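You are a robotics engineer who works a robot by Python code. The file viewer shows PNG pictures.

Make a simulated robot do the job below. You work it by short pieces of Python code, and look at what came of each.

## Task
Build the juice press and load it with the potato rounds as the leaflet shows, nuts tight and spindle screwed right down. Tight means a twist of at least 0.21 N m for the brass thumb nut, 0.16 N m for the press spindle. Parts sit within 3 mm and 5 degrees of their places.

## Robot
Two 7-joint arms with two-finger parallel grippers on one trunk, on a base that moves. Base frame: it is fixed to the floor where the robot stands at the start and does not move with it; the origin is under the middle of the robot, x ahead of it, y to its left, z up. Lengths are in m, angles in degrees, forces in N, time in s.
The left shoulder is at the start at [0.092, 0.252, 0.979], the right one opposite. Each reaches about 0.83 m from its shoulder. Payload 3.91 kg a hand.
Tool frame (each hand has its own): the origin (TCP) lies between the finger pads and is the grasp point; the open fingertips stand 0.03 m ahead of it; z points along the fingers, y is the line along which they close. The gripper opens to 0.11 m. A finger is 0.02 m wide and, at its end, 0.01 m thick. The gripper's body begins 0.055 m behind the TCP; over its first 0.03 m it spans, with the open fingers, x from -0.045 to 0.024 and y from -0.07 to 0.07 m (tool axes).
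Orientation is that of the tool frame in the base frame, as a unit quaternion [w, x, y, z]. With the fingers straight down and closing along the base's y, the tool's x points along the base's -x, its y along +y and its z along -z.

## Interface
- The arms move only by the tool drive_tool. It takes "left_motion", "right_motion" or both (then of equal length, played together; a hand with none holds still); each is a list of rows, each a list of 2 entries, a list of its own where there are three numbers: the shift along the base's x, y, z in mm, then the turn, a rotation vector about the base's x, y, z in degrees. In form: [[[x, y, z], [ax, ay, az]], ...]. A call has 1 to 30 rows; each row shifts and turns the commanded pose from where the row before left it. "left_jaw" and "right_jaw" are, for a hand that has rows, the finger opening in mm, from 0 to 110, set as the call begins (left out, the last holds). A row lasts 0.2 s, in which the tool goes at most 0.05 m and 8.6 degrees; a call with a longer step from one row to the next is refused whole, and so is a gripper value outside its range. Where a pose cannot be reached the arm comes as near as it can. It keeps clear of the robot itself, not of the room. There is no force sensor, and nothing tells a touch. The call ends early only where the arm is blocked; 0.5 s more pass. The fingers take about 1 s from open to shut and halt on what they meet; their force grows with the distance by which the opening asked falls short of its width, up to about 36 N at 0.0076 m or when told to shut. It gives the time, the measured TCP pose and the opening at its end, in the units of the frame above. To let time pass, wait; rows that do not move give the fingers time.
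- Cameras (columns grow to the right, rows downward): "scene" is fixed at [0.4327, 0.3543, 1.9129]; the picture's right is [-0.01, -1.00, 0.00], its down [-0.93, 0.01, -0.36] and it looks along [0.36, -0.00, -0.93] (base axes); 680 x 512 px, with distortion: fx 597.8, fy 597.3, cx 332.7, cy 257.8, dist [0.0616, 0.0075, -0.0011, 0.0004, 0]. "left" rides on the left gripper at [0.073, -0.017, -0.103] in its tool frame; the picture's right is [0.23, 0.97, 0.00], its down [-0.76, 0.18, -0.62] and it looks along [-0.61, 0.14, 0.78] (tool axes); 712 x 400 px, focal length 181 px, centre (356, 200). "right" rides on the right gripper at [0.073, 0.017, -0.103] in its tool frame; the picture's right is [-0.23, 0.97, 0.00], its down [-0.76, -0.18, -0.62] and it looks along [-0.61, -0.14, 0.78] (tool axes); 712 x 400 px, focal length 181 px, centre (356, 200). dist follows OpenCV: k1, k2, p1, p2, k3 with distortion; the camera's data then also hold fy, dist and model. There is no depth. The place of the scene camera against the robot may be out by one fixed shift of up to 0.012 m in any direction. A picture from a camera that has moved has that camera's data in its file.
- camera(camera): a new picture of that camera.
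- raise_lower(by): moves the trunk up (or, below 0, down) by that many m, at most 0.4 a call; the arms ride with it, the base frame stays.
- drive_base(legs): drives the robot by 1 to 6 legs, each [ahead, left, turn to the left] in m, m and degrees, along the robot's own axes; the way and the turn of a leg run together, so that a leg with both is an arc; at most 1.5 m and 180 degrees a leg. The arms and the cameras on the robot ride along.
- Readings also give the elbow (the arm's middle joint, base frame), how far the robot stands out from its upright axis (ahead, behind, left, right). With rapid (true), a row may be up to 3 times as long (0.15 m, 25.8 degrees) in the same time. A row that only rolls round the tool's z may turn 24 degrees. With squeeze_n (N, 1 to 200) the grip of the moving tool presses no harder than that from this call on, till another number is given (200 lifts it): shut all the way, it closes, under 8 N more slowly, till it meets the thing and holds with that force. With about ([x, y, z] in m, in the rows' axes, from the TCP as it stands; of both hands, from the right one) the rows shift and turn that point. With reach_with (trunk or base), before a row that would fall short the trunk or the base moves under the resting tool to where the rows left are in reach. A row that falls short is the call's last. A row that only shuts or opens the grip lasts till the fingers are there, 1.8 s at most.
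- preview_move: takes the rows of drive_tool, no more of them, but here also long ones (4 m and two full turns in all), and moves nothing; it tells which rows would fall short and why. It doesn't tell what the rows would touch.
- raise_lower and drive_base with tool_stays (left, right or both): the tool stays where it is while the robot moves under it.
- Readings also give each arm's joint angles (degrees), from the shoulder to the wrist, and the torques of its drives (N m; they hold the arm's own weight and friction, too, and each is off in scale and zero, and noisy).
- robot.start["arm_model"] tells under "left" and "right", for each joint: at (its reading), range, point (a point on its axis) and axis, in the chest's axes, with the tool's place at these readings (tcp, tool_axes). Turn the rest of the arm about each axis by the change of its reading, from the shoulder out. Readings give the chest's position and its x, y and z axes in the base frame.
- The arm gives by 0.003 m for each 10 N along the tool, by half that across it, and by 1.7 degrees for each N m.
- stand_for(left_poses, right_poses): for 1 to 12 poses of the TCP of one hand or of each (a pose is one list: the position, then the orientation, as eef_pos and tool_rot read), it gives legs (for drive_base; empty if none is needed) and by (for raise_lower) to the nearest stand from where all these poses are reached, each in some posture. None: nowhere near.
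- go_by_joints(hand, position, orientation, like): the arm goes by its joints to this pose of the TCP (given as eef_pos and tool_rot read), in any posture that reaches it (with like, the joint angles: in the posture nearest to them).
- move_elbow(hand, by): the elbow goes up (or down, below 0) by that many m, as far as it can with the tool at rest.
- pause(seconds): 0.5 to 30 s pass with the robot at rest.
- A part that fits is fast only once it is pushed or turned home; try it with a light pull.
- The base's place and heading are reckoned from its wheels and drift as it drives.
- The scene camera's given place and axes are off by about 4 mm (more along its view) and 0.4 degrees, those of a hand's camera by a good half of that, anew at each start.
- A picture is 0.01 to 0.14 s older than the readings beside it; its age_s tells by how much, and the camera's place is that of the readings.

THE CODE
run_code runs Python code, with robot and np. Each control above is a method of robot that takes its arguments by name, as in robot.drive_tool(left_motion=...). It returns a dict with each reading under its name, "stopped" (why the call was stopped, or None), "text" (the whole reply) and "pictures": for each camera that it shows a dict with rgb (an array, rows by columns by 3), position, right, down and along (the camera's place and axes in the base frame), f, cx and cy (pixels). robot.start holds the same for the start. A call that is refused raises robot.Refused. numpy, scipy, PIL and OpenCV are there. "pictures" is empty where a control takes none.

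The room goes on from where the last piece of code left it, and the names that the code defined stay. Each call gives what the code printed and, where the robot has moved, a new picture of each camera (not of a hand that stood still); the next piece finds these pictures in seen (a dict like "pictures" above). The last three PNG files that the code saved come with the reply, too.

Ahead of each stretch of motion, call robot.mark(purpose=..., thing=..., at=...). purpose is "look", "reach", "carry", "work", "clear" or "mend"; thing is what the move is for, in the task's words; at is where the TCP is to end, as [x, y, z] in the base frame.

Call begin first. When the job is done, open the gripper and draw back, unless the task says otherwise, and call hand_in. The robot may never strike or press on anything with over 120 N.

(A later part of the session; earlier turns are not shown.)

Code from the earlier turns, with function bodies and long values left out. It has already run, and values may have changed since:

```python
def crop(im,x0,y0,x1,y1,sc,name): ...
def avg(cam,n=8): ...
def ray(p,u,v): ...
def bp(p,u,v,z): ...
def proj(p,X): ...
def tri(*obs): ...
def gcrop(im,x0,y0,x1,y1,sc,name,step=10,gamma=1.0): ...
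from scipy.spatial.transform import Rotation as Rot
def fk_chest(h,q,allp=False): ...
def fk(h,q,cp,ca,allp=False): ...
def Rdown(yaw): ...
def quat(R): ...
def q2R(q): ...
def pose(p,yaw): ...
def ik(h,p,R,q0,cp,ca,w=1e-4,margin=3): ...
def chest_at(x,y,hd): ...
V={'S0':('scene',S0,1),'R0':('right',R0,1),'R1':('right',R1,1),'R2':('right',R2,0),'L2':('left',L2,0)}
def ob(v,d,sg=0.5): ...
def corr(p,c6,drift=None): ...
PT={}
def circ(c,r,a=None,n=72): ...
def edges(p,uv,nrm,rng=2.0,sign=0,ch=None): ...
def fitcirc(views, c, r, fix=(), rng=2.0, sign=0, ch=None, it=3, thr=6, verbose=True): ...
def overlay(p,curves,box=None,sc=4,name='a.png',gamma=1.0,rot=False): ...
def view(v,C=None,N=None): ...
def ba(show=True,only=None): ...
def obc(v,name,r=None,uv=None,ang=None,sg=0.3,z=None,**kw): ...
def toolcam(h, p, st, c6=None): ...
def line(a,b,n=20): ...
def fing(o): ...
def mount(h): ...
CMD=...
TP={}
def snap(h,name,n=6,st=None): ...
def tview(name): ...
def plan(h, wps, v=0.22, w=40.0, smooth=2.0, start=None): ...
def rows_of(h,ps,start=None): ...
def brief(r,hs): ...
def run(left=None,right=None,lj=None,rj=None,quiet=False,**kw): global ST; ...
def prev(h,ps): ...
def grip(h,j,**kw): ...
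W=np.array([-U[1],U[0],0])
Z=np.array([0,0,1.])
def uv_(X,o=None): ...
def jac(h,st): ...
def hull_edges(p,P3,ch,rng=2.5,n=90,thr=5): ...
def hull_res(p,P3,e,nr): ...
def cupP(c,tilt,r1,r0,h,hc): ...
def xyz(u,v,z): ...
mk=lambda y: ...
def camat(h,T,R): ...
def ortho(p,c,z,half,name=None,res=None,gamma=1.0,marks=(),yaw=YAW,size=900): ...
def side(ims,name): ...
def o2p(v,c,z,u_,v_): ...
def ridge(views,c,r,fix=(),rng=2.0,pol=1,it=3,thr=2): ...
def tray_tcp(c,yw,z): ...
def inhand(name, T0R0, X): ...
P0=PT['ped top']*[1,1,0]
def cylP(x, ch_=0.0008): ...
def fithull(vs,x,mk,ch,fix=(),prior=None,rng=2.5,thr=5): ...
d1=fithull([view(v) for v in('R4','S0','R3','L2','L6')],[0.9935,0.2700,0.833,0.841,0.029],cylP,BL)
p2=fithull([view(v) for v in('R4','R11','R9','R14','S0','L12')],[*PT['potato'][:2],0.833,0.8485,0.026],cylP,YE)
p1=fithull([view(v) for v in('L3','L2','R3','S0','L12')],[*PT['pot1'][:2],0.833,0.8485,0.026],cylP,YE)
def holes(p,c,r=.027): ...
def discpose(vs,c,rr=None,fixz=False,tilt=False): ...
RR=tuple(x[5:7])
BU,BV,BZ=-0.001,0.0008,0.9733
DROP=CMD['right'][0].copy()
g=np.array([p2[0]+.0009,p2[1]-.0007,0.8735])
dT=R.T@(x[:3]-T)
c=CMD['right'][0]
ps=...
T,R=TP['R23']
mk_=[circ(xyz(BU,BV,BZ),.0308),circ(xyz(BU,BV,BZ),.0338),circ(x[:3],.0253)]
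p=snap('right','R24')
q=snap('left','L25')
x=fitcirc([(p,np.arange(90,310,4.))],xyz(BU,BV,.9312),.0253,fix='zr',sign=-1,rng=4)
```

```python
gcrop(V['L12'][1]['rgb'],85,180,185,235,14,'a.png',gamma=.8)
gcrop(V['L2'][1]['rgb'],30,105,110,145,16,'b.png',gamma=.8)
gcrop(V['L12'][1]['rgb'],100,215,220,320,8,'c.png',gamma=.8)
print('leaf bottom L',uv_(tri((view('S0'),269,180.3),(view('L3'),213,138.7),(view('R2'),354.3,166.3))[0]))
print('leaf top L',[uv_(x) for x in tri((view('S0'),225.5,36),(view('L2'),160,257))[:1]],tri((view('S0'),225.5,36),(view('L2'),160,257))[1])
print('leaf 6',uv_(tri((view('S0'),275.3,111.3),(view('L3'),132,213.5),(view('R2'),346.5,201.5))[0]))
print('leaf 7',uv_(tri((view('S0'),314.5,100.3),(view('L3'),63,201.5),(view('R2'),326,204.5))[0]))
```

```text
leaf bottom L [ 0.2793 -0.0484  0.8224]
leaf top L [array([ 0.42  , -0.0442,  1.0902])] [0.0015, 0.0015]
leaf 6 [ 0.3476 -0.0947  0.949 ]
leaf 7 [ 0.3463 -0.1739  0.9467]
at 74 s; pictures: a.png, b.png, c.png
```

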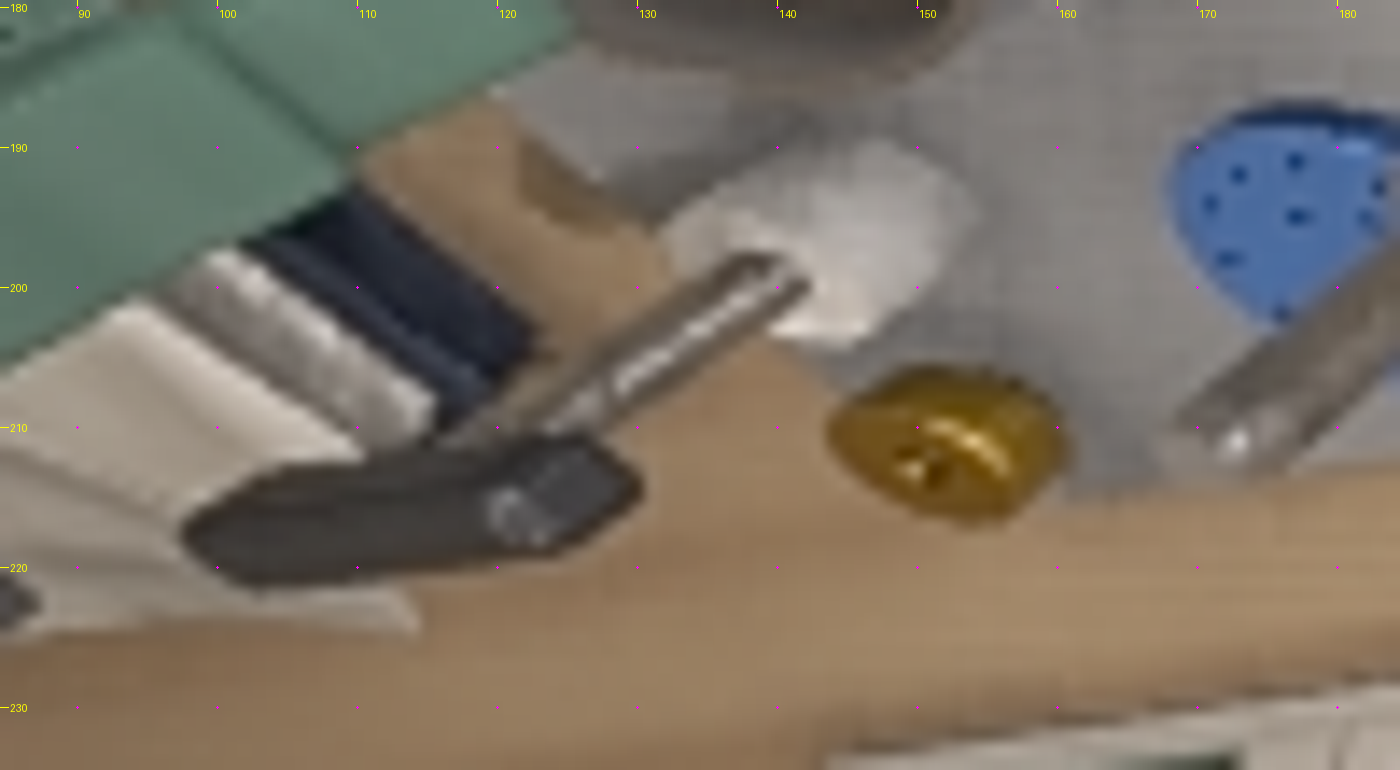

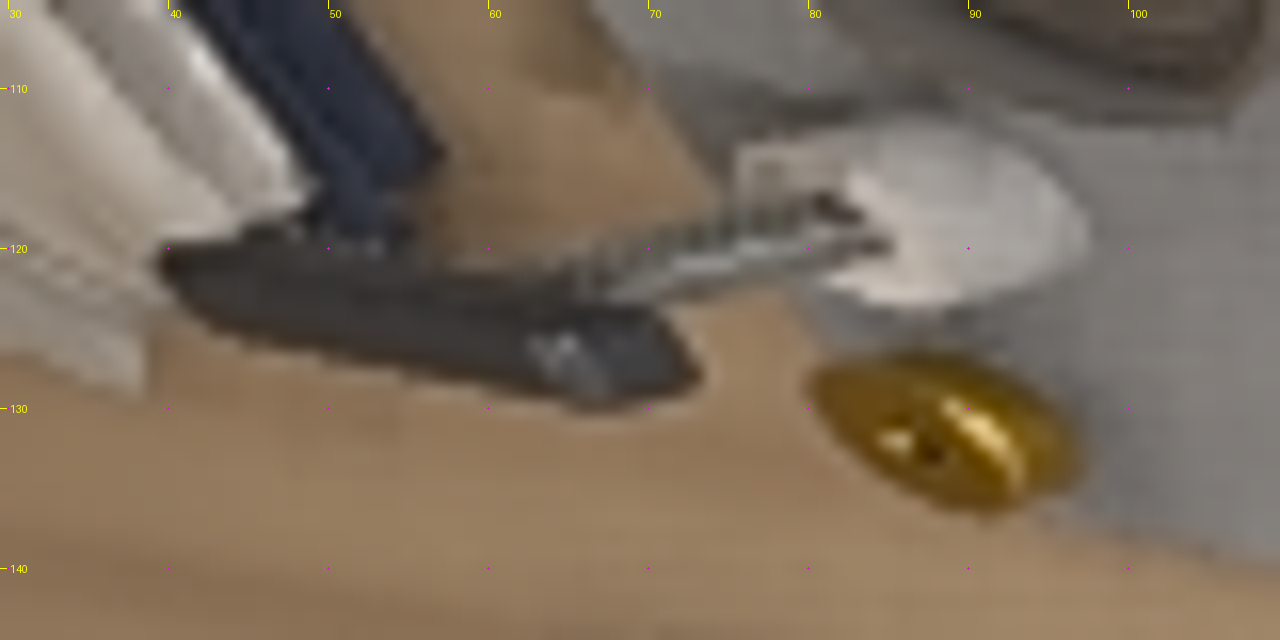

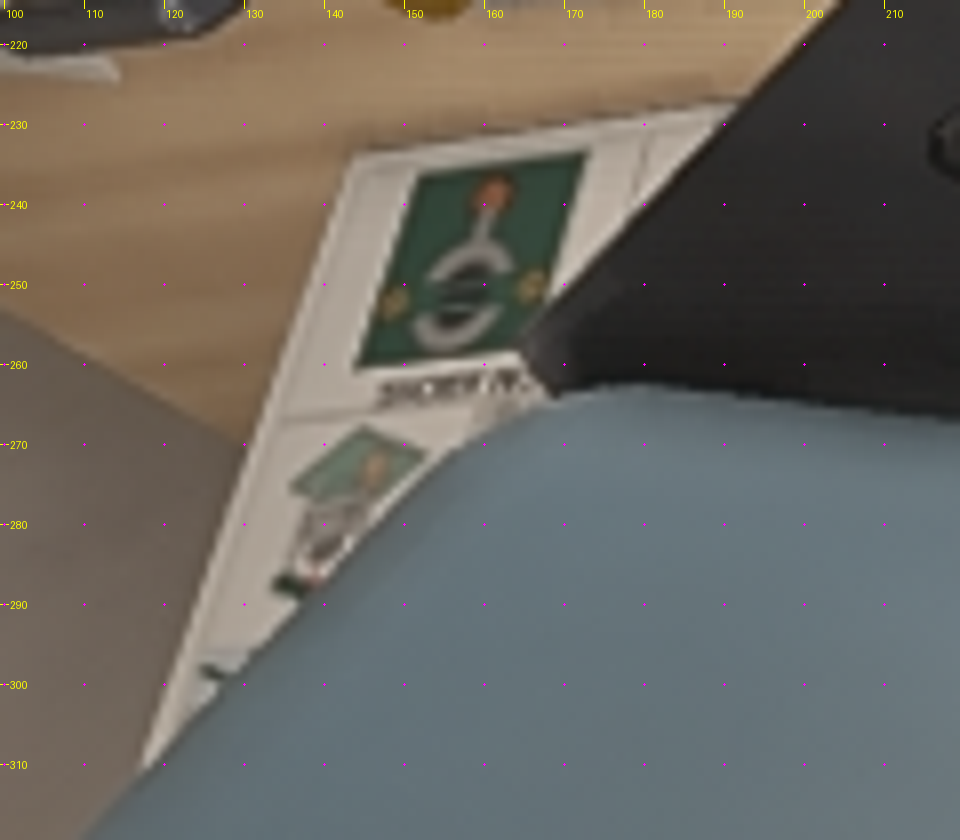

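```python
g=np.array([d1[0]+.0005,d1[1]-.0003,0.8682])
robot.mark(purpose='reach',thing='blue drain disc',at=list(map(float,g)))
c=CMD['right'][0]
ps=plan('right',[(c+[0,0,0.02],None,0.15),(xyz(0.005,-0.11,1.03),-175),((g[0]-.01,g[1],0.98),-235),((g[0],g[1],0.92),-250.5,.15),((g[0],g[1],0.885),None,0.08)])
prev('right',ps)
run(right=ps,rj=76)
p=snap('right','R25')
x=discpose([p],np.array([*d1[:2],0.8427]),RR,tilt=True); T,R=TP['R25']; print(R.T@(x[:3]-T),x[:3]-T)
```

```text
every row is in reach
t 78.1 stopped None
  right [0.995, 0.2703, 0.8844] open 0.0754 q [115.8, 32.0, -114.5, 75.2, -81.0, 68.8, 130.5] tau [22.74, 0.71, 7.13, -3.28, -0.15, -0.12, -0.01]
R25 TCP [0.9949 0.27   0.8844] cam-cmd [-0.2 -0.2 -0.5] eef-cmd [ 0.   0.4 -0.6] rot-cmd [-0.   -0.06  0.28] open 0.0754
disc [0.9946 0.2705 0.8431] [0.022 0.012] tilt [-0.2 -0.2] [18] 0.04
[-0.0006  0.0002  0.0414] [-0.0003  0.0005 -0.0414]
at 78 s; pictures: scene, right
```

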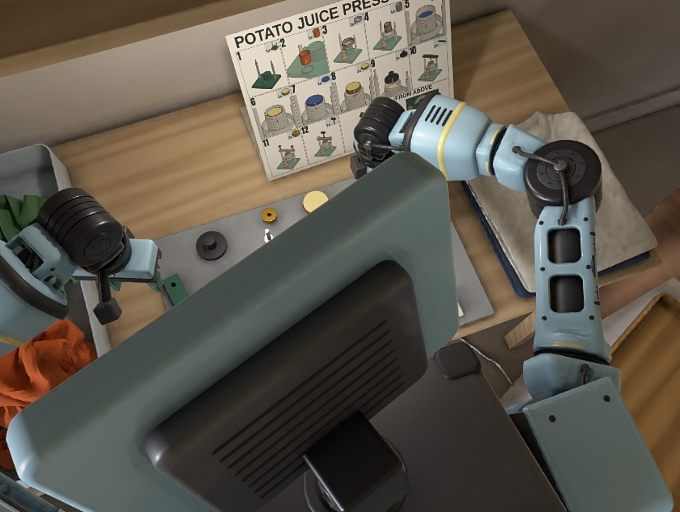

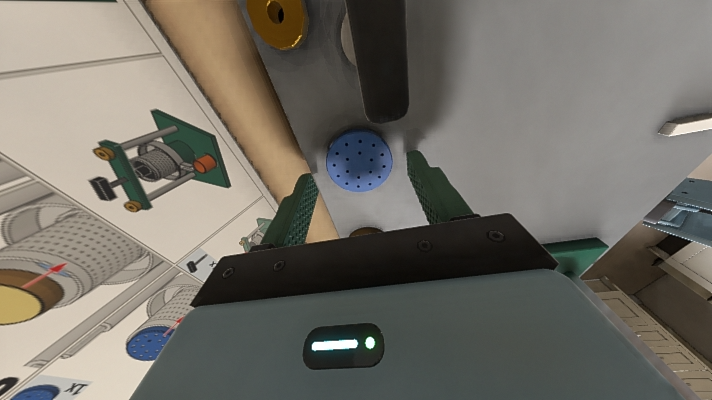

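```python
g=np.array([g[0]-.0003,g[1]+.0004,0.8677])
run(right=plan('right',[(g,None,0.05)]),quiet=True)
grip('right',0,squeeze_n=14)
p=snap('right','R26'); x=discpose([p],np.array([*d1[:2],0.8427]),RR,tilt=True); T,R=TP['R26']; dT=R.T@(x[:3]-T); print('in tool',dT)
robot.mark(purpose='carry',thing='blue drain disc',at=list(map(float,xyz(BU,BV,1.004))))
c=CMD['right'][0]
ps=plan('right',[(c+[0,0,0.035],None,0.12),(c+[-0.01,0,0.10],-240),(xyz(0.01,-0.12,1.03),-170),(xyz(BU+.0007,BV-.008,1.028),-160.5,.18),(DROP+[0,0,0.010],None,0.06)])
run(right=ps)
p=snap('right','R27'); q=snap('left','L26')
T,R=TP['R27']; x=discpose([p],T+R@dT,RR,tilt=True); print(uv_(x[:3]),'tool',R.T@(x[:3]-T))
x2=discpose([p,q],T+R@dT,RR); print(uv_(x2[:3]))
mk_=[circ(xyz(BU,BV,BZ),.0308),circ(xyz(BU,BV,BZ),.0338),circ(x2[:3]-[0,0,.009],.029)]
side([ortho(v,xyz(BU,BV,0),BZ,0.05,size=900,gamma=.8,marks=mk_) for v in (p,q)],'a.png')
```

```text
t 80.6 stopped None
  right [0.9931, 0.2705, 0.8659] open 0.0564 q [114.0, 31.4, -114.8, 74.2, -81.8, 67.3, 130.8] tau [22.74, 0.18, 7.17, -3.5, -0.11, -0.02, -0.01]
R26 TCP [0.9931 0.2706 0.8659] cam-cmd [-1.6  0.3 -1.7] eef-cmd [-1.6  0.2 -1.8] rot-cmd [-0.02 -0.02 -0.08] open 0.0564
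disc [0.9929 0.2704 0.8423] [0.022 0.012] tilt [-0.2  0. ] [18] 0.04
in tool [0.0001 0.0002 0.0237]
t 84.7 stopped None
  right [0.7517, 0.4297, 1.0129] open 0.0564 q [128.8, 14.7, -102.7, 105.9, -77.0, 77.8, 88.2] tau [19.04, 1.65, 7.81, -3.67, -0.15, -0.12, 0.01]
R27 TCP [0.751  0.4293 1.0132] cam-cmd [-0.9 -0.7 -0.9] eef-cmd [ 0.5  0.  -1.4] rot-cmd [ 0.08  0.01 -0.11] open 0.0564
L26 TCP [0.7289 0.6464 1.0804] cam-cmd [ 1.   1.1 -0.1] eef-cmd [-0.8 -0.2  0.9] rot-cmd [0.01 0.05 0.05] open 0.0508
disc [0.7512 0.4292 0.9895] [0.022 0.012] tilt [-0.1  0.1] [18] 0.04
[-0.0005 -0.0007  0.9895] tool [0.0001 0.0002 0.0236]
disc [0.751  0.4292 0.9892] [0.022 0.012] tilt [0. 0.] [18, 13] 0.09
[-0.0006 -0.0007  0.9892]
at 85 s; pictures: scene, right, a.png
```

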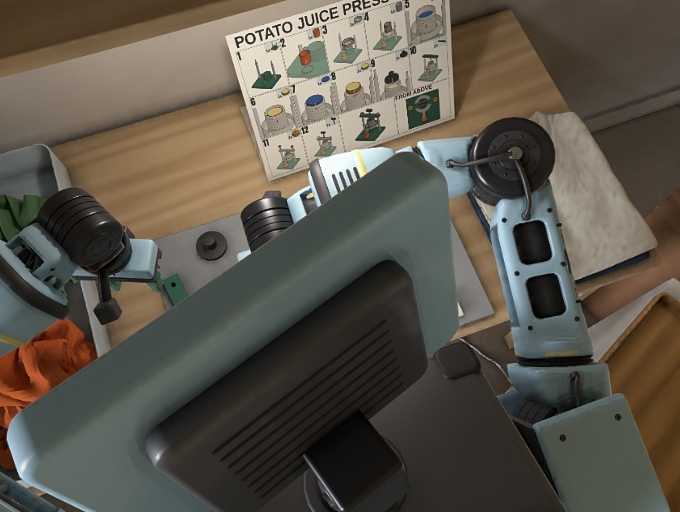

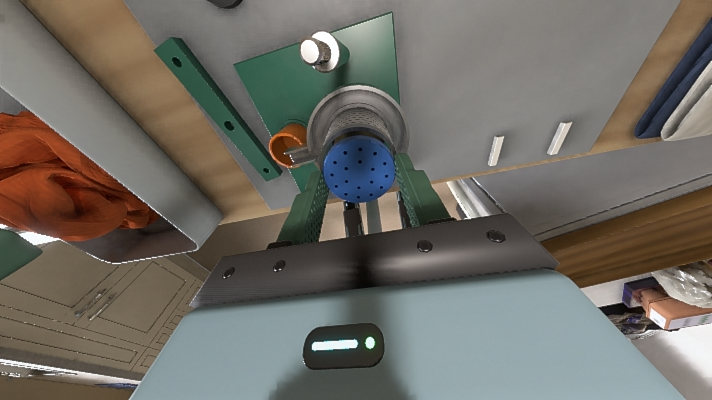

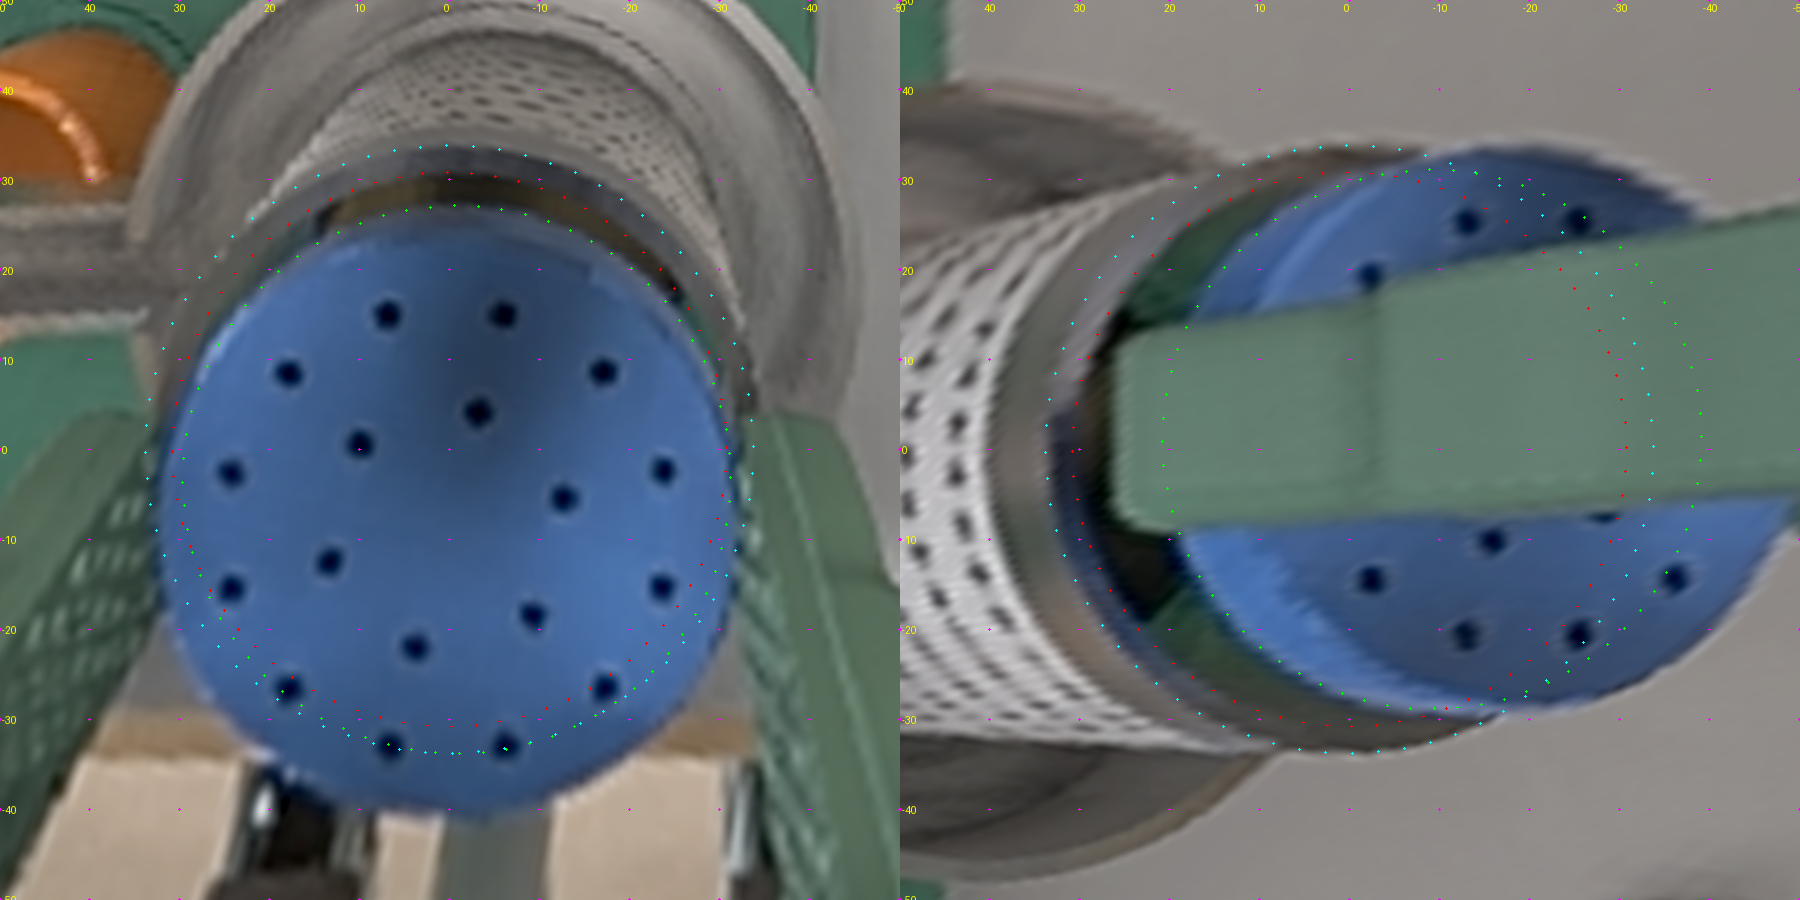

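```python
b=fitcirc([(p,np.arange(-30,70,3.))],xyz(BU,BV,BZ),.0308,fix='zr',sign=1,rng=2); print(uv_(b[:3]))
off=(b[:3]-x[:3])*[1,1,0]; print(off)
off=np.clip(off,-0.001,0.001)
run(right=plan('right',[(DROP+off+[0,0,.0003],None,0.035)]))
p=snap('right','R28'); T,R=TP['R28']; x=discpose([p],T+R@dT,RR,tilt=True); print(uv_(x[:3]),'tool',R.T@(x[:3]-T))
if abs((R.T@(x[:3]-T))[2]-dT[2])<0.0005 and np.abs(np.degrees(x[7:])).max()<1.5:
    robot.mark(purpose='clear',thing='blue drain disc',at=list(map(float,DROP)))
    grip('right',72)
    p=snap('right','R29')
    x=discpose([p],xyz(BU,BV,.9402),RR,tilt=True); print(uv_(x[:3]))
    overlay(p,[circ(xyz(BU,BV,BZ),.0308),circ(xyz(BU,BV,.9402),.029)],sc=None,gamma=.7)
```

```text
[0.7505 0.4298 0.9733 0.0308] n 31 med res 0.1
[-0.001   0.      0.9733]
[-0.0007  0.0006 -0.    ]
t 85.7 stopped None
  right [0.7503, 0.4304, 1.0052] open 0.0564 q [128.0, 14.5, -103.4, 106.2, -78.0, 77.0, 88.6] tau [19.1, 1.01, 7.88, -3.47, -0.17, -0.09, 0.05]
R28 TCP [0.7502 0.43   1.0044] cam-cmd [-0.3 -0.6 -1.1] eef-cmd [-0.2  0.1  0.6] rot-cmd [ 0.09  0.02 -0.12] open 0.0564
disc [0.7504 0.4299 0.9807] [0.022 0.012] tilt [-0.1  0. ] [18] 0.04
[-0.0009  0.0002  0.9807] tool [0.0001 0.0002 0.0236]
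t 86.2 stopped None
  right [0.7504, 0.4298, 1.0036] open 0.0716 q [127.9, 14.5, -103.4, 106.2, -78.1, 76.9, 88.7] tau [19.48, 1.14, 7.88, -3.59, -0.11, 0.0, 0.01]
R29 TCP [0.7508 0.43   1.0035] cam-cmd [ 0.7 -0.1 -1.2] eef-cmd [-0.1 -0.5 -1. ] rot-cmd [ 0.05  0.04 -0.25] open 0.0716
disc [0.7518 0.4322 0.9436] [0.022 0.012] tilt [-4.3 -0.2] [16] 0.05
[0.0011 0.0019 0.9436]
at 86 s; pictures: scene, right, a.png
```

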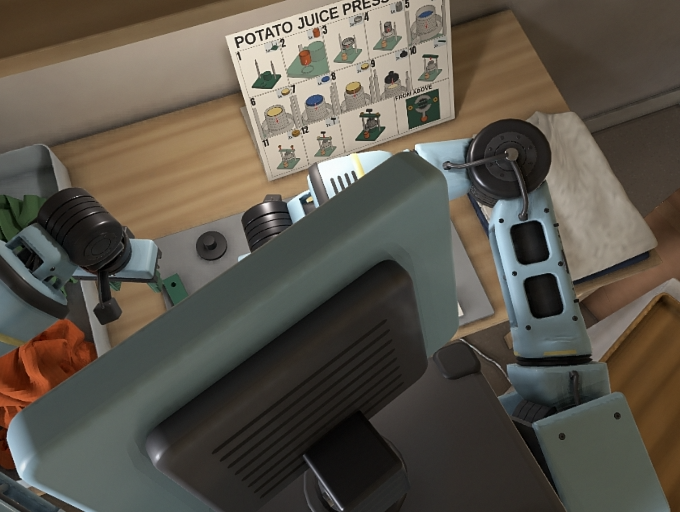

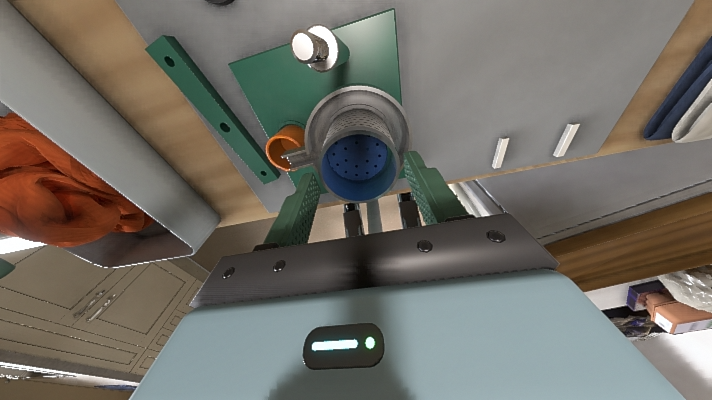

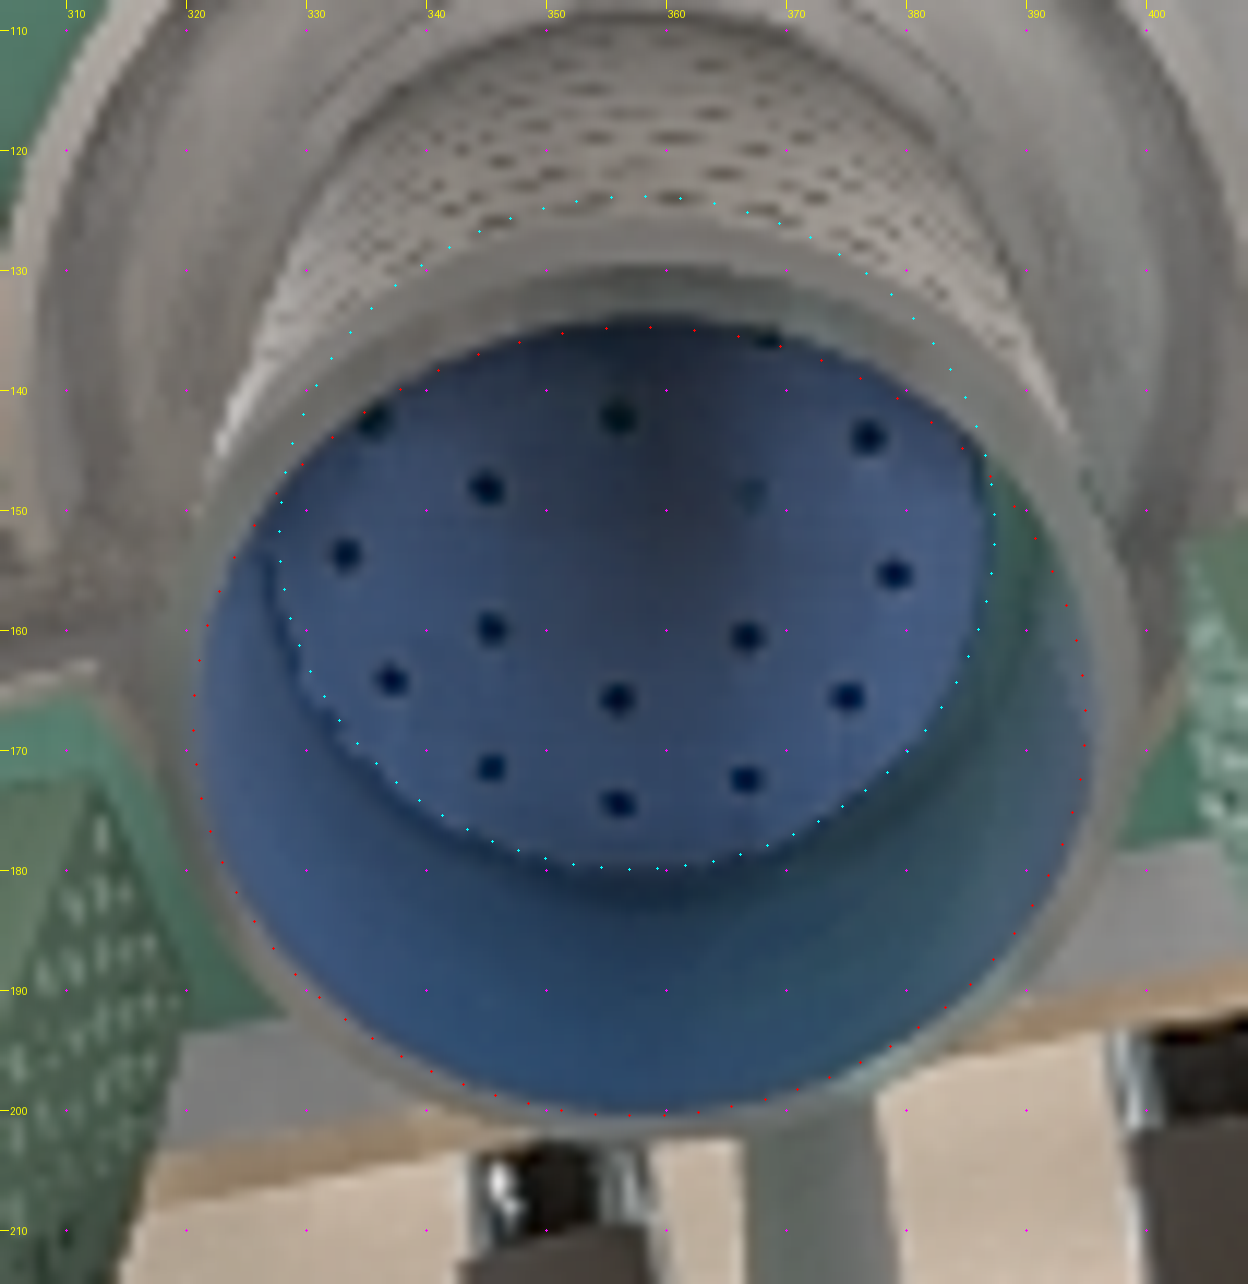

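```python
p=snap('right','R30'); q=snap('left','L27')
x=discpose([p],xyz(BU,BV,.9402),RR,tilt=True); print(uv_(x[:3]))
x=discpose([p],xyz(BU,BV,.9402),RR,tilt=False); print(uv_(x[:3]))
x0=discpose([view('R20')],xyz(BU,BV,.9157),RR,tilt=True); print(uv_(x0[:3]))
h=holes(p,xyz(BU,BV,.9402)); print(h.round(1))
overlay(p,[circ(xyz(BU,BV,BZ),.0308),circ(x[:3],.029),np.array([bp(p,*a,x[2]) for a in h])],sc=None,gamma=.7)
```

```text
R30 TCP [0.7508 0.43   1.0035] cam-cmd [ 0.7 -0.1 -1.2] eef-cmd [-0.1 -0.5 -1. ] rot-cmd [ 0.05  0.04 -0.25] open 0.0716
L27 TCP [0.7288 0.6466 1.0803] cam-cmd [ 0.9  1.3 -0.2] eef-cmd [-0.8  0.   0.7] rot-cmd [0.   0.06 0.06] open 0.0508
disc [0.7518 0.4323 0.9439] [0.022 0.012] tilt [-4.6 -0.7] [16] 0.06
[0.0012 0.002  0.9439]
disc [0.7516 0.432  0.9432] [0.022 0.012] tilt [0. 0.] [16] 0.22
[0.0008 0.0018 0.9432]
disc [0.7498 0.4302 0.9169] [0.022 0.012] tilt [1.6 0.2] [10] 0.06
[-0.0014  0.0006  0.9169]
[[381.1 141.9]
 [335.2 143. ]
 [376.9 143.9]
 [330.9 146.2]
 [345.1 148.2]
 [367.  148.6]
 [333.3 153.8]
 [379.  155.4]
 [345.5 160. ]
 [366.8 160.7]
 [337.1 164.2]
 [356.  165.8]
 [375.1 165.7]
 [345.4 171.5]
 [366.8 172.5]
 [356.1 174.5]]
at 86 s; pictures: a.png
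```

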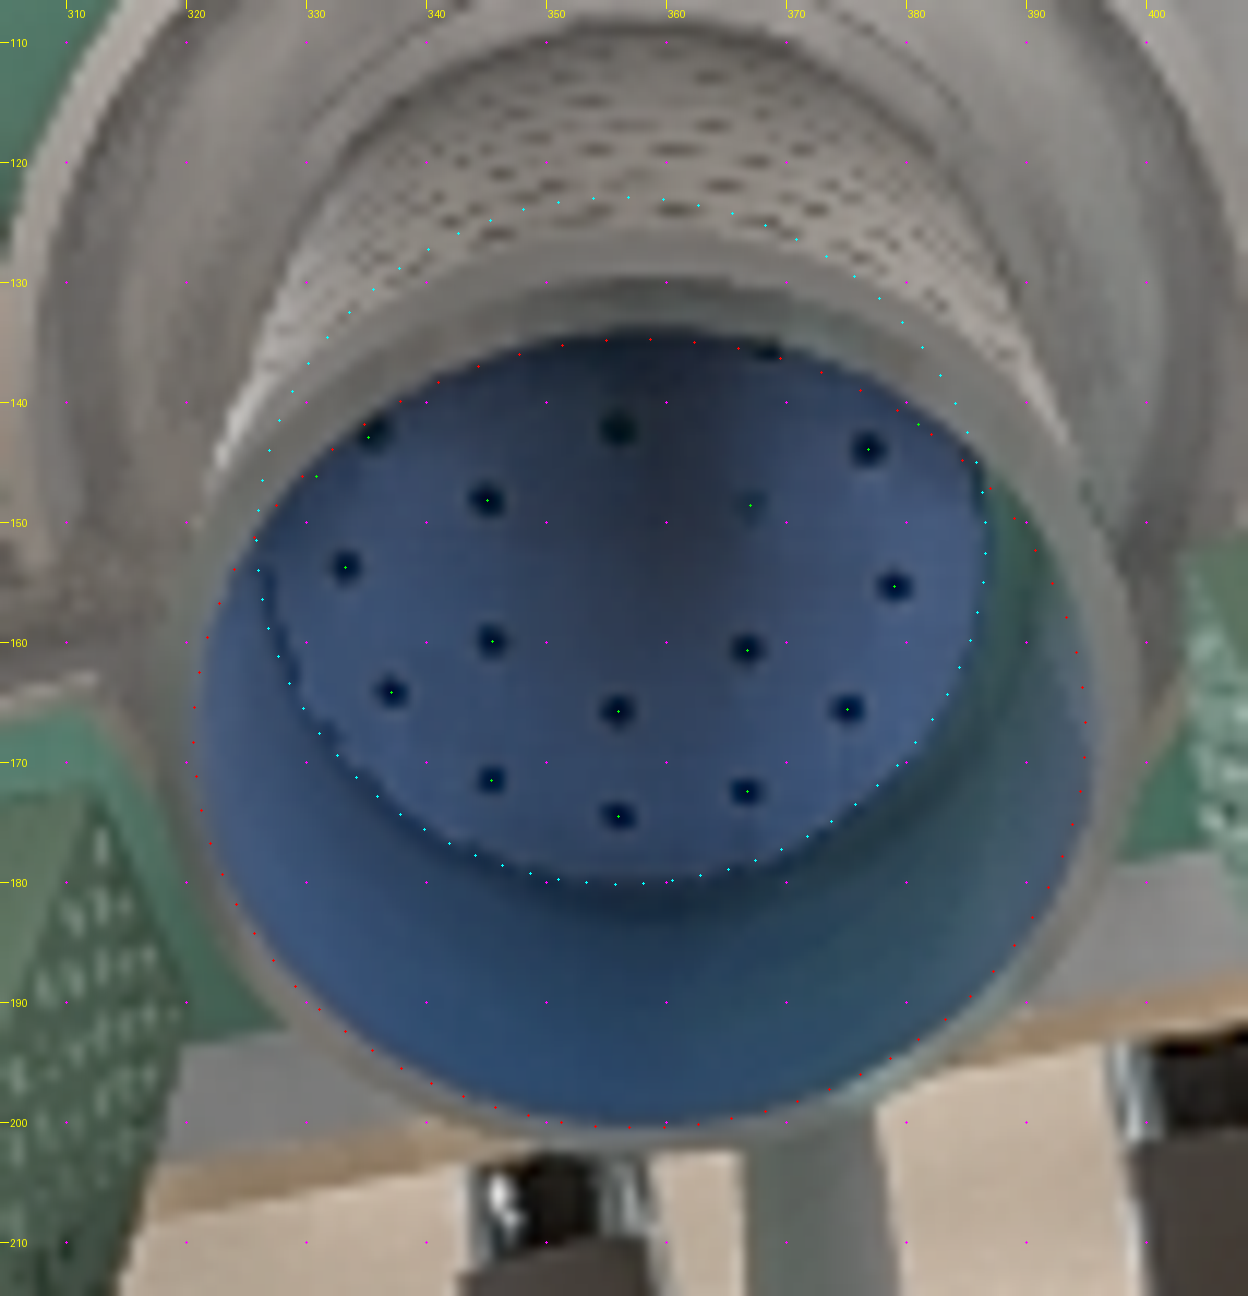

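```python
holes0=holes
def holes(p,c,r=.027):
    h=holes0(p,c,r); rim=proj(p,circ(xyz(BU,BV,BZ),.0308,n=360))
    if c[2]<0.96 and np.hypot(*(c[:2]-P0[:2]))<0.01: h=np.array([a for a in h if np.linalg.norm(rim-a,axis=1).min()>3.2])
    return h
for v,z in (('R30',.9402),('R29',.9402),('R20',.9157)):
    x=discpose([view(v)],xyz(BU,BV,z),RR,tilt=True); print(uv_(x[:3]))
    x=discpose([view(v)],xyz(BU,BV,z),RR,tilt=False); print(uv_(x[:3]))
q=view('L27')
side([ortho(view(v),xyz(BU,BV,0),BZ,0.05,size=900,gamma=.7,marks=[circ(xyz(BU,BV,BZ),.0308),circ(xyz(BU,BV,.9414),.029)]) for v in ('R30','L27')],'a.png')
```

```text
disc [0.7517 0.4322 0.9434] [0.022 0.012] tilt [-4.5 -0. ] [13] 0.04
[0.001  0.0019 0.9434]
disc [0.7516 0.432  0.9432] [0.022 0.012] tilt [0. 0.] [13] 0.16
[0.0008 0.0017 0.9432]
disc [0.7517 0.4322 0.9435] [0.022 0.012] tilt [-4.3  0. ] [13] 0.04
[0.001  0.0019 0.9435]
disc [0.7516 0.432  0.9433] [0.022 0.012] tilt [0. 0.] [13] 0.15
[0.0009 0.0017 0.9433]
disc [0.7495 0.4303 0.9163] [0.022 0.012] tilt [0.2 0.1] [9] 0.03
[-0.0017  0.0009  0.9163]
disc [0.7495 0.4303 0.9163] [0.022 0.012] tilt [0. 0.] [9] 0.03
[-0.0017  0.0009  0.9163]
at 86 s; pictures: a.png
```

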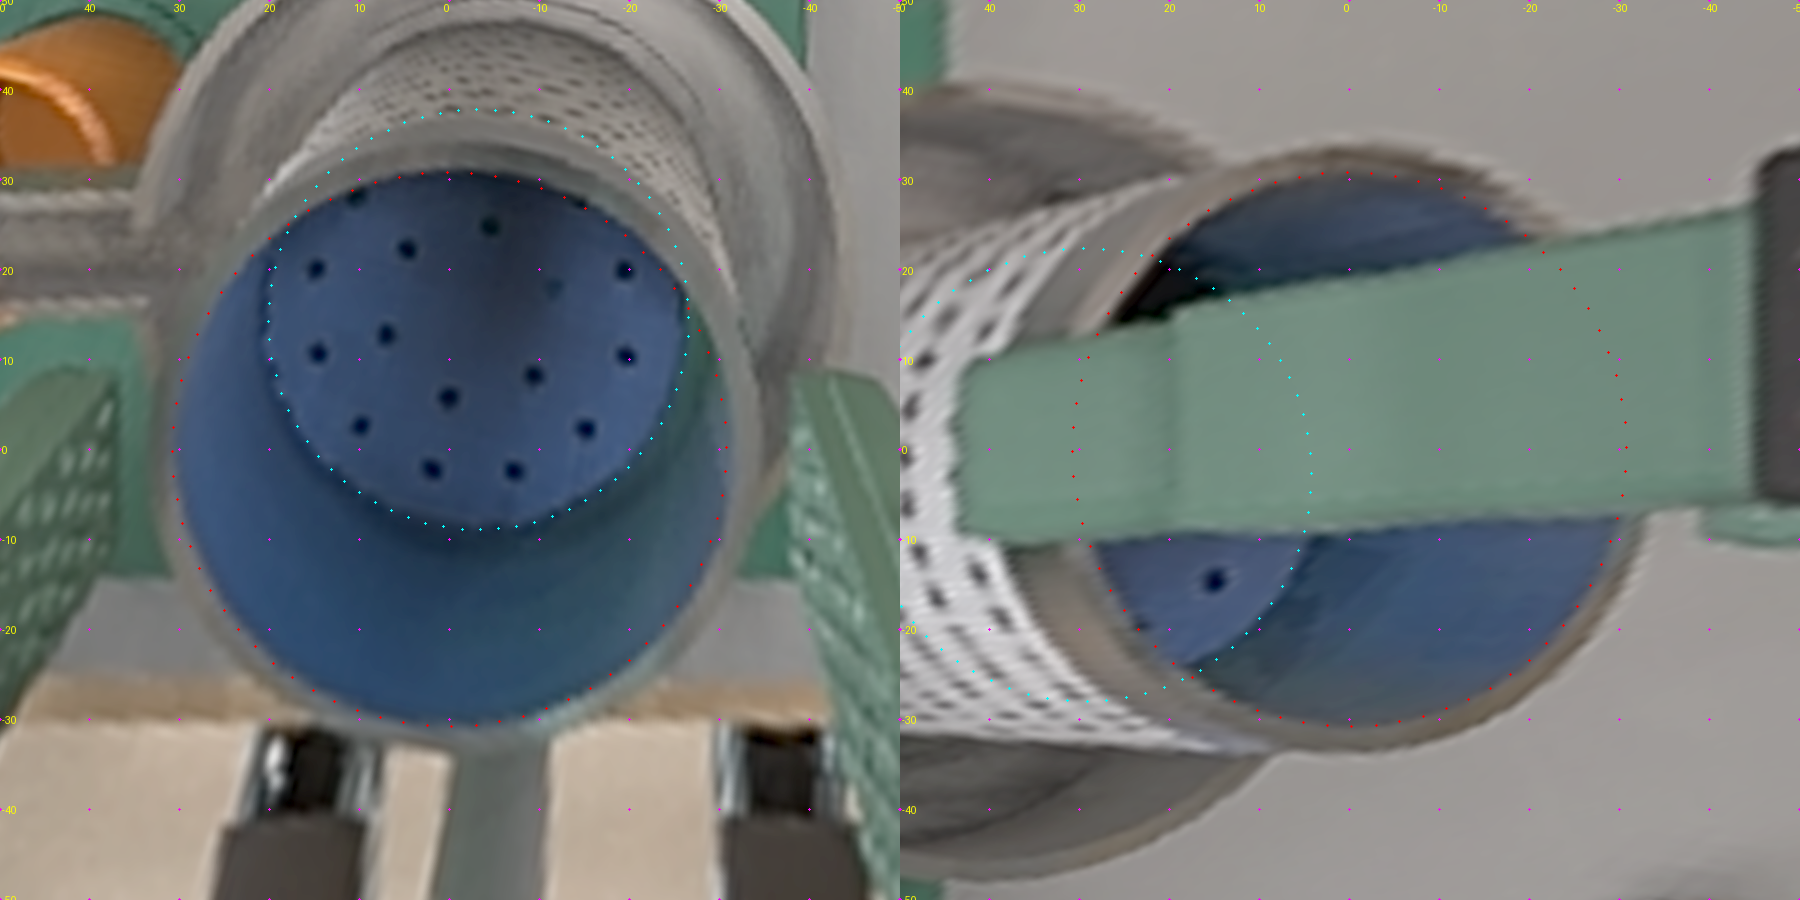

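```python
p=view('R30');q=view('L27')
uvL=o2p('L27',xyz(BU,BV,0),BZ,-14.6,14.9); print(uvL)
for a in holes(p,xyz(BU,BV,.9402)):
    X,e=tri((p,*a),(q,*uvL))
    if e[0]<0.002: print(a,uv_(X),e)
x=discpose([p],xyz(BU,BV,.9402),RR,tilt=True)
M=Rot.from_rotvec([x[7],x[8],0]).as_matrix()
Hm=np.vstack([circ([0,0,0],x[5],np.degrees(x[3])+np.arange(12)*30),circ([0,0,0],x[6],np.degrees(x[4])+np.arange(6)*60)])@M.T+x[:3]
overlay(q,[Hm,circ([0,0,0],.0285)@M.T+x[:3],circ(xyz(BU,BV,BZ),.0308)],sc=None,gamma=.7)
```

```text
[160.6937 104.8853]
[375.1348 165.6596] [-0.0148 -0.0138  0.9436] [0.0002, 0.0002]
[366.7802 172.4933] [-0.0151 -0.0047  0.9527] [0.0002, 0.0002]
disc [0.7517 0.4322 0.9434] [0.022 0.012] tilt [-4.5 -0. ] [13] 0.04
at 86 s; pictures: a.png
```

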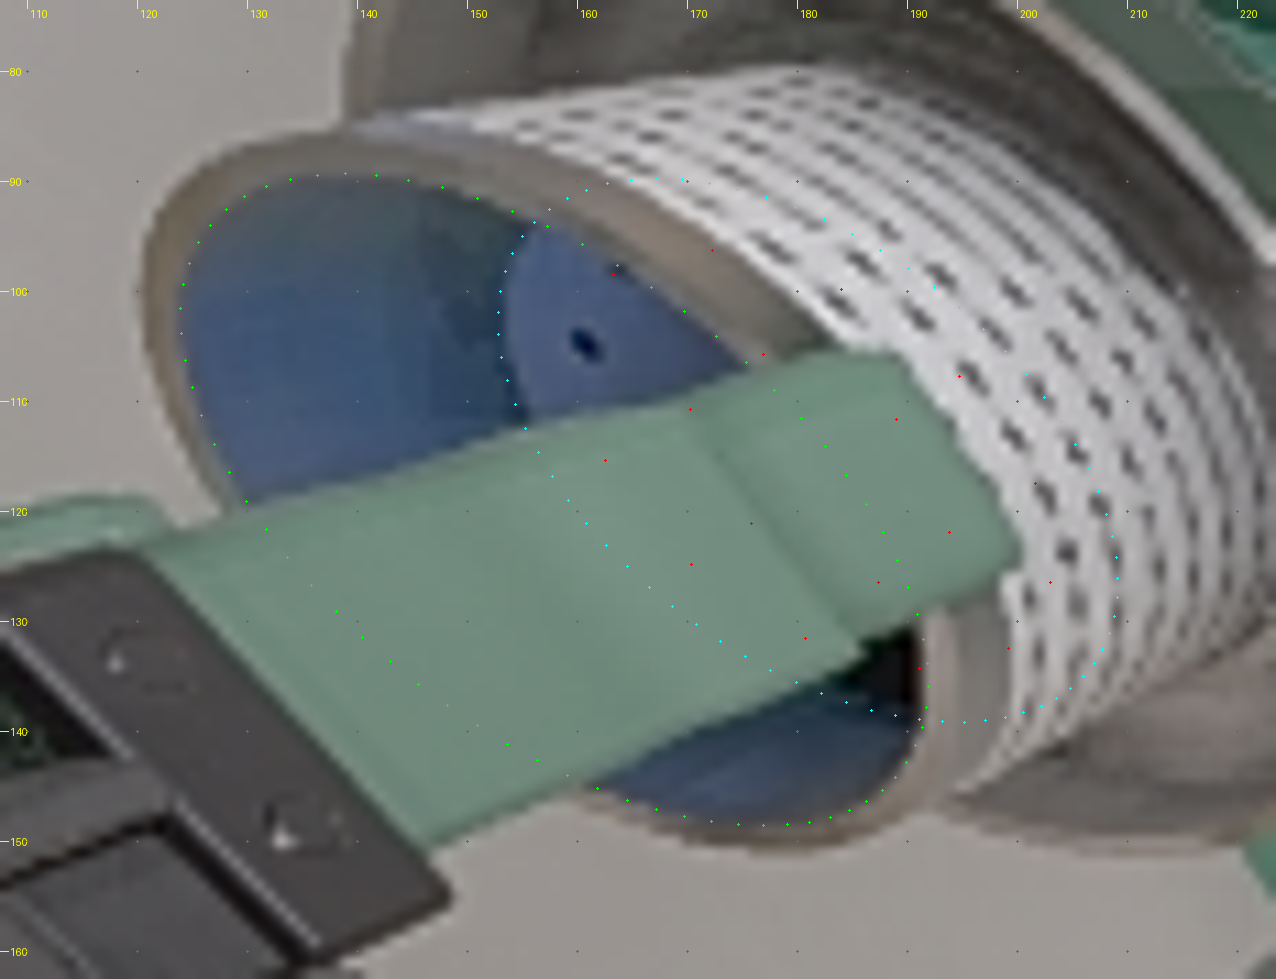

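```python
g=xyz(BU,BV-0.005,0.9703)
robot.mark(purpose='mend',thing='blue drain disc',at=list(map(float,g)))
grip('right',0,squeeze_n=10,quiet=True)
run(right=plan('right',[(g+[0,0,0.018],None,0.05),(g+[0,0,0.006],None,0.04),(g,None,0.015)]))
p=snap('right','R31'); q=snap('left','L28')
overlay(p,[circ(xyz(BU,BV,BZ),.0308),circ(xyz(BU,BV,.941),.029)],sc=None,gamma=.7)
```

```text
t 92.7 stopped None
  right [0.7519, 0.4254, 0.9703] open 0.0 q [124.9, 14.5, -106.0, 106.8, -82.0, 74.4, 89.6] tau [19.5, 0.96, 7.82, -3.24, -0.18, -0.09, 0.04]
R31 TCP [0.7515 0.426  0.9702] cam-cmd [-0.6  0.6 -0.1] eef-cmd [ 0.1 -0.5  0. ] rot-cmd [ 0.01  0.05 -0.27] open 0.0
L28 TCP [0.7288 0.6467 1.0803] cam-cmd [ 0.9  1.4 -0.2] eef-cmd [-0.8  0.   0.7] rot-cmd [0.01 0.06 0.06] open 0.0508
at 93 s; pictures: scene, right, a.png
```

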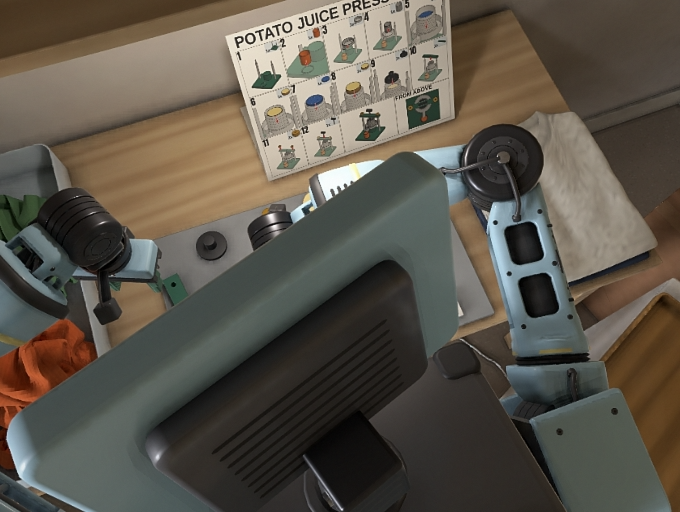

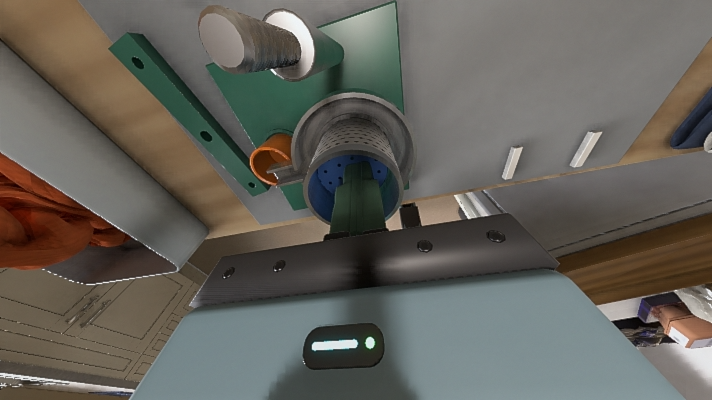

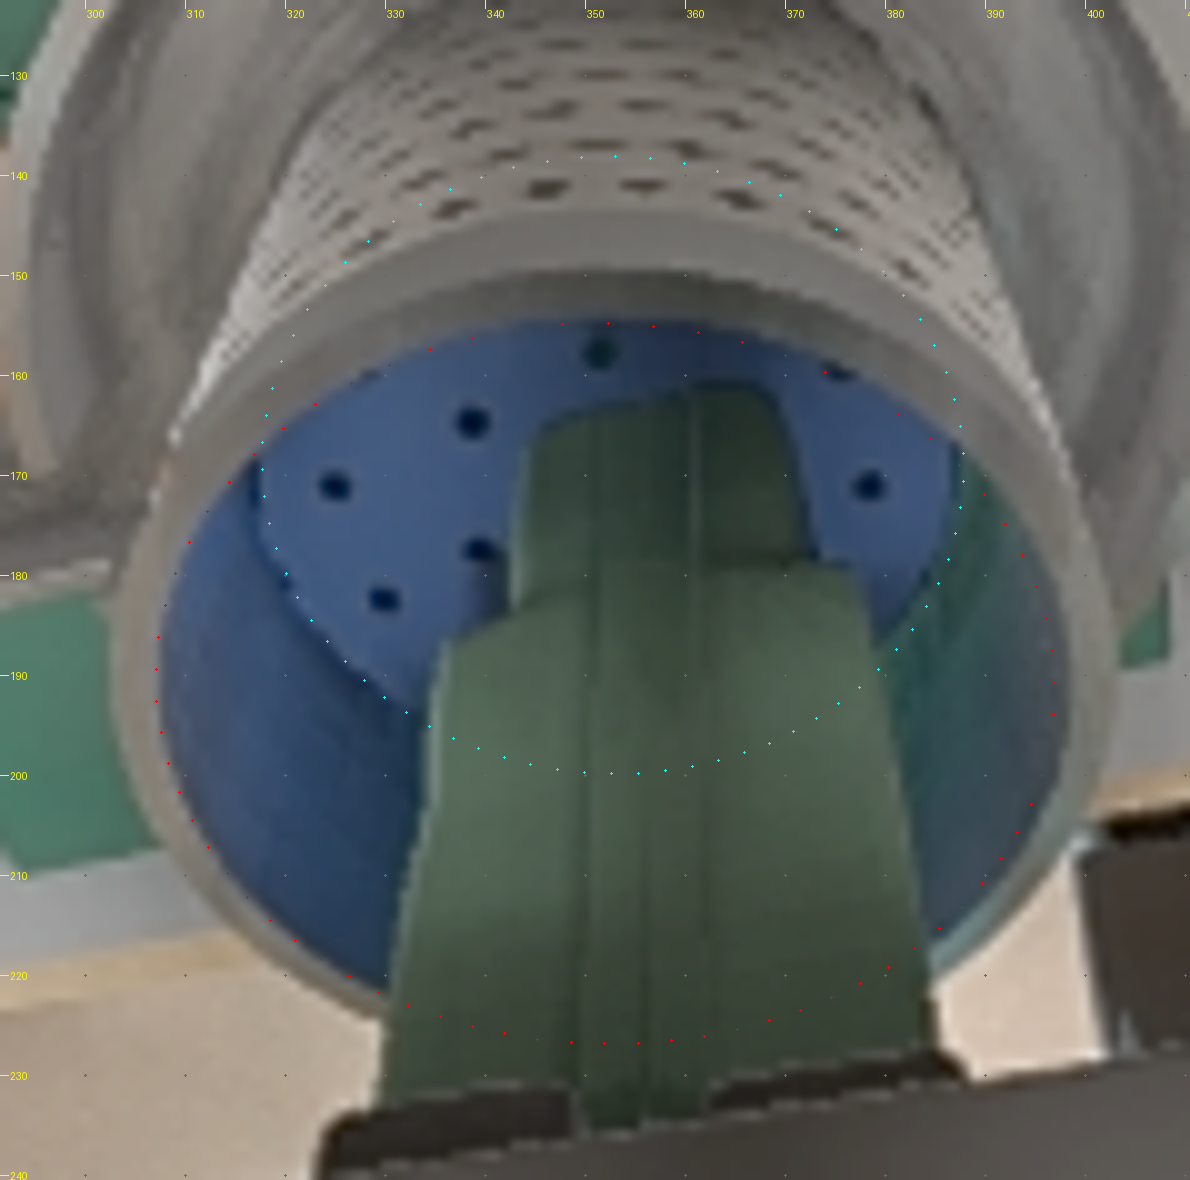

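```python
pts_=np.array([[351.5,157.7],[338.7,164.7],[325,171.2],[330,182.4],[339.5,177.6],[378.5,171.1]])
h=holes0(p,xyz(BU,BV,.941)); h=np.array([h[np.linalg.norm(h-a,axis=1).argmin()] for a in pts_]); print(h.round(2))
hsave=holes; holes=lambda p,c,r=0:h
x=discpose([p],xyz(0,.001,.9412),RR,tilt=True); print(uv_(x[:3]))
x=discpose([p],xyz(0,.001,.9412),RR,tilt=False); print(uv_(x[:3]))
holes=hsave
b=fitcirc([(p,np.arange(-100,140,3.))],xyz(BU,BV,BZ),.0308,fix='r',rng=2); print(uv_(b[:3]))
```

```text
[[351.56 157.26]
 [338.75 164.79]
 [325.06 171.12]
 [329.97 182.51]
 [340.19 179.6 ]
 [378.48 171.14]]
disc [0.7518 0.4314 0.9413] [0.022 0.012] tilt [1.3 2.6] [6] 0.1
[0.0008 0.0011 0.9413]
disc [0.7531 0.4313 0.9437] [0.022 0.012] tilt [0. 0.] [6] 0.04
[0.0021 0.0006 0.9437]
[0.7514 0.43   0.9749 0.0308] n 80 med res 0.1
[-0.     -0.      0.9749]
at 93 s; pictures: none, as the robot has not moved
```

```python
g1=np.array([p1[0]+.0006,p1[1]-.0003,0.8695])
robot.mark(purpose='reach',thing='potato round',at=list(map(float,g1)))
c=CMD['right'][0]
run(right=plan('right',[(c+[0,0,0.04],None,0.12),(xyz(0,-0.03,1.025),None,0.15)]))
p=snap('right','R32'); q=snap('left','L29')
x=discpose([p],xyz(0,.001,.9415),RR,tilt=True); print(uv_(x[:3]))
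x=discpose([p],xyz(0,.001,.9415),RR,tilt=False); print(uv_(x[:3]))
b=fitcirc([p],xyz(BU,BV,BZ),.0308,fix='r',rng=2); print(uv_(b[:3]))
overlay(p,[circ(b[:3],.0308),circ(x[:3],.029)],sc=None,gamma=.7)
```

```text
t 94.0 stopped None
  right [0.7606, 0.4005, 1.0253] open 0.0 q [130.2, 19.8, -102.7, 109.5, -76.3, 78.4, 86.6] tau [19.18, 0.5, 7.86, -3.96, -0.03, 0.04, -0.02]
R32 TCP [0.7606 0.402  1.0249] cam-cmd [-0.8  1.6 -0.4] eef-cmd [-0.7 -1.4  0.3] rot-cmd [ 0.24  0.08 -0.21] open 0.0
L29 TCP [0.7288 0.6466 1.0801] cam-cmd [ 0.9  1.3 -0.4] eef-cmd [-0.9 -0.1  0.5] rot-cmd [0.   0.06 0.06] open 0.0508
disc [0.7506 0.4318 0.9409] [0.022 0.012] tilt [0.7 0.7] [14] 0.04
[-0.0001  0.0019  0.9409]
disc [0.7509 0.4318 0.9415] [0.022 0.012] tilt [0. 0.] [14] 0.07
[0.0001 0.0018 0.9415]
[0.7504 0.4301 0.9748 0.0308] n 56 med res 0.1
[-0.0009  0.0003  0.9748]
at 94 s; pictures: scene, right, a.png
```

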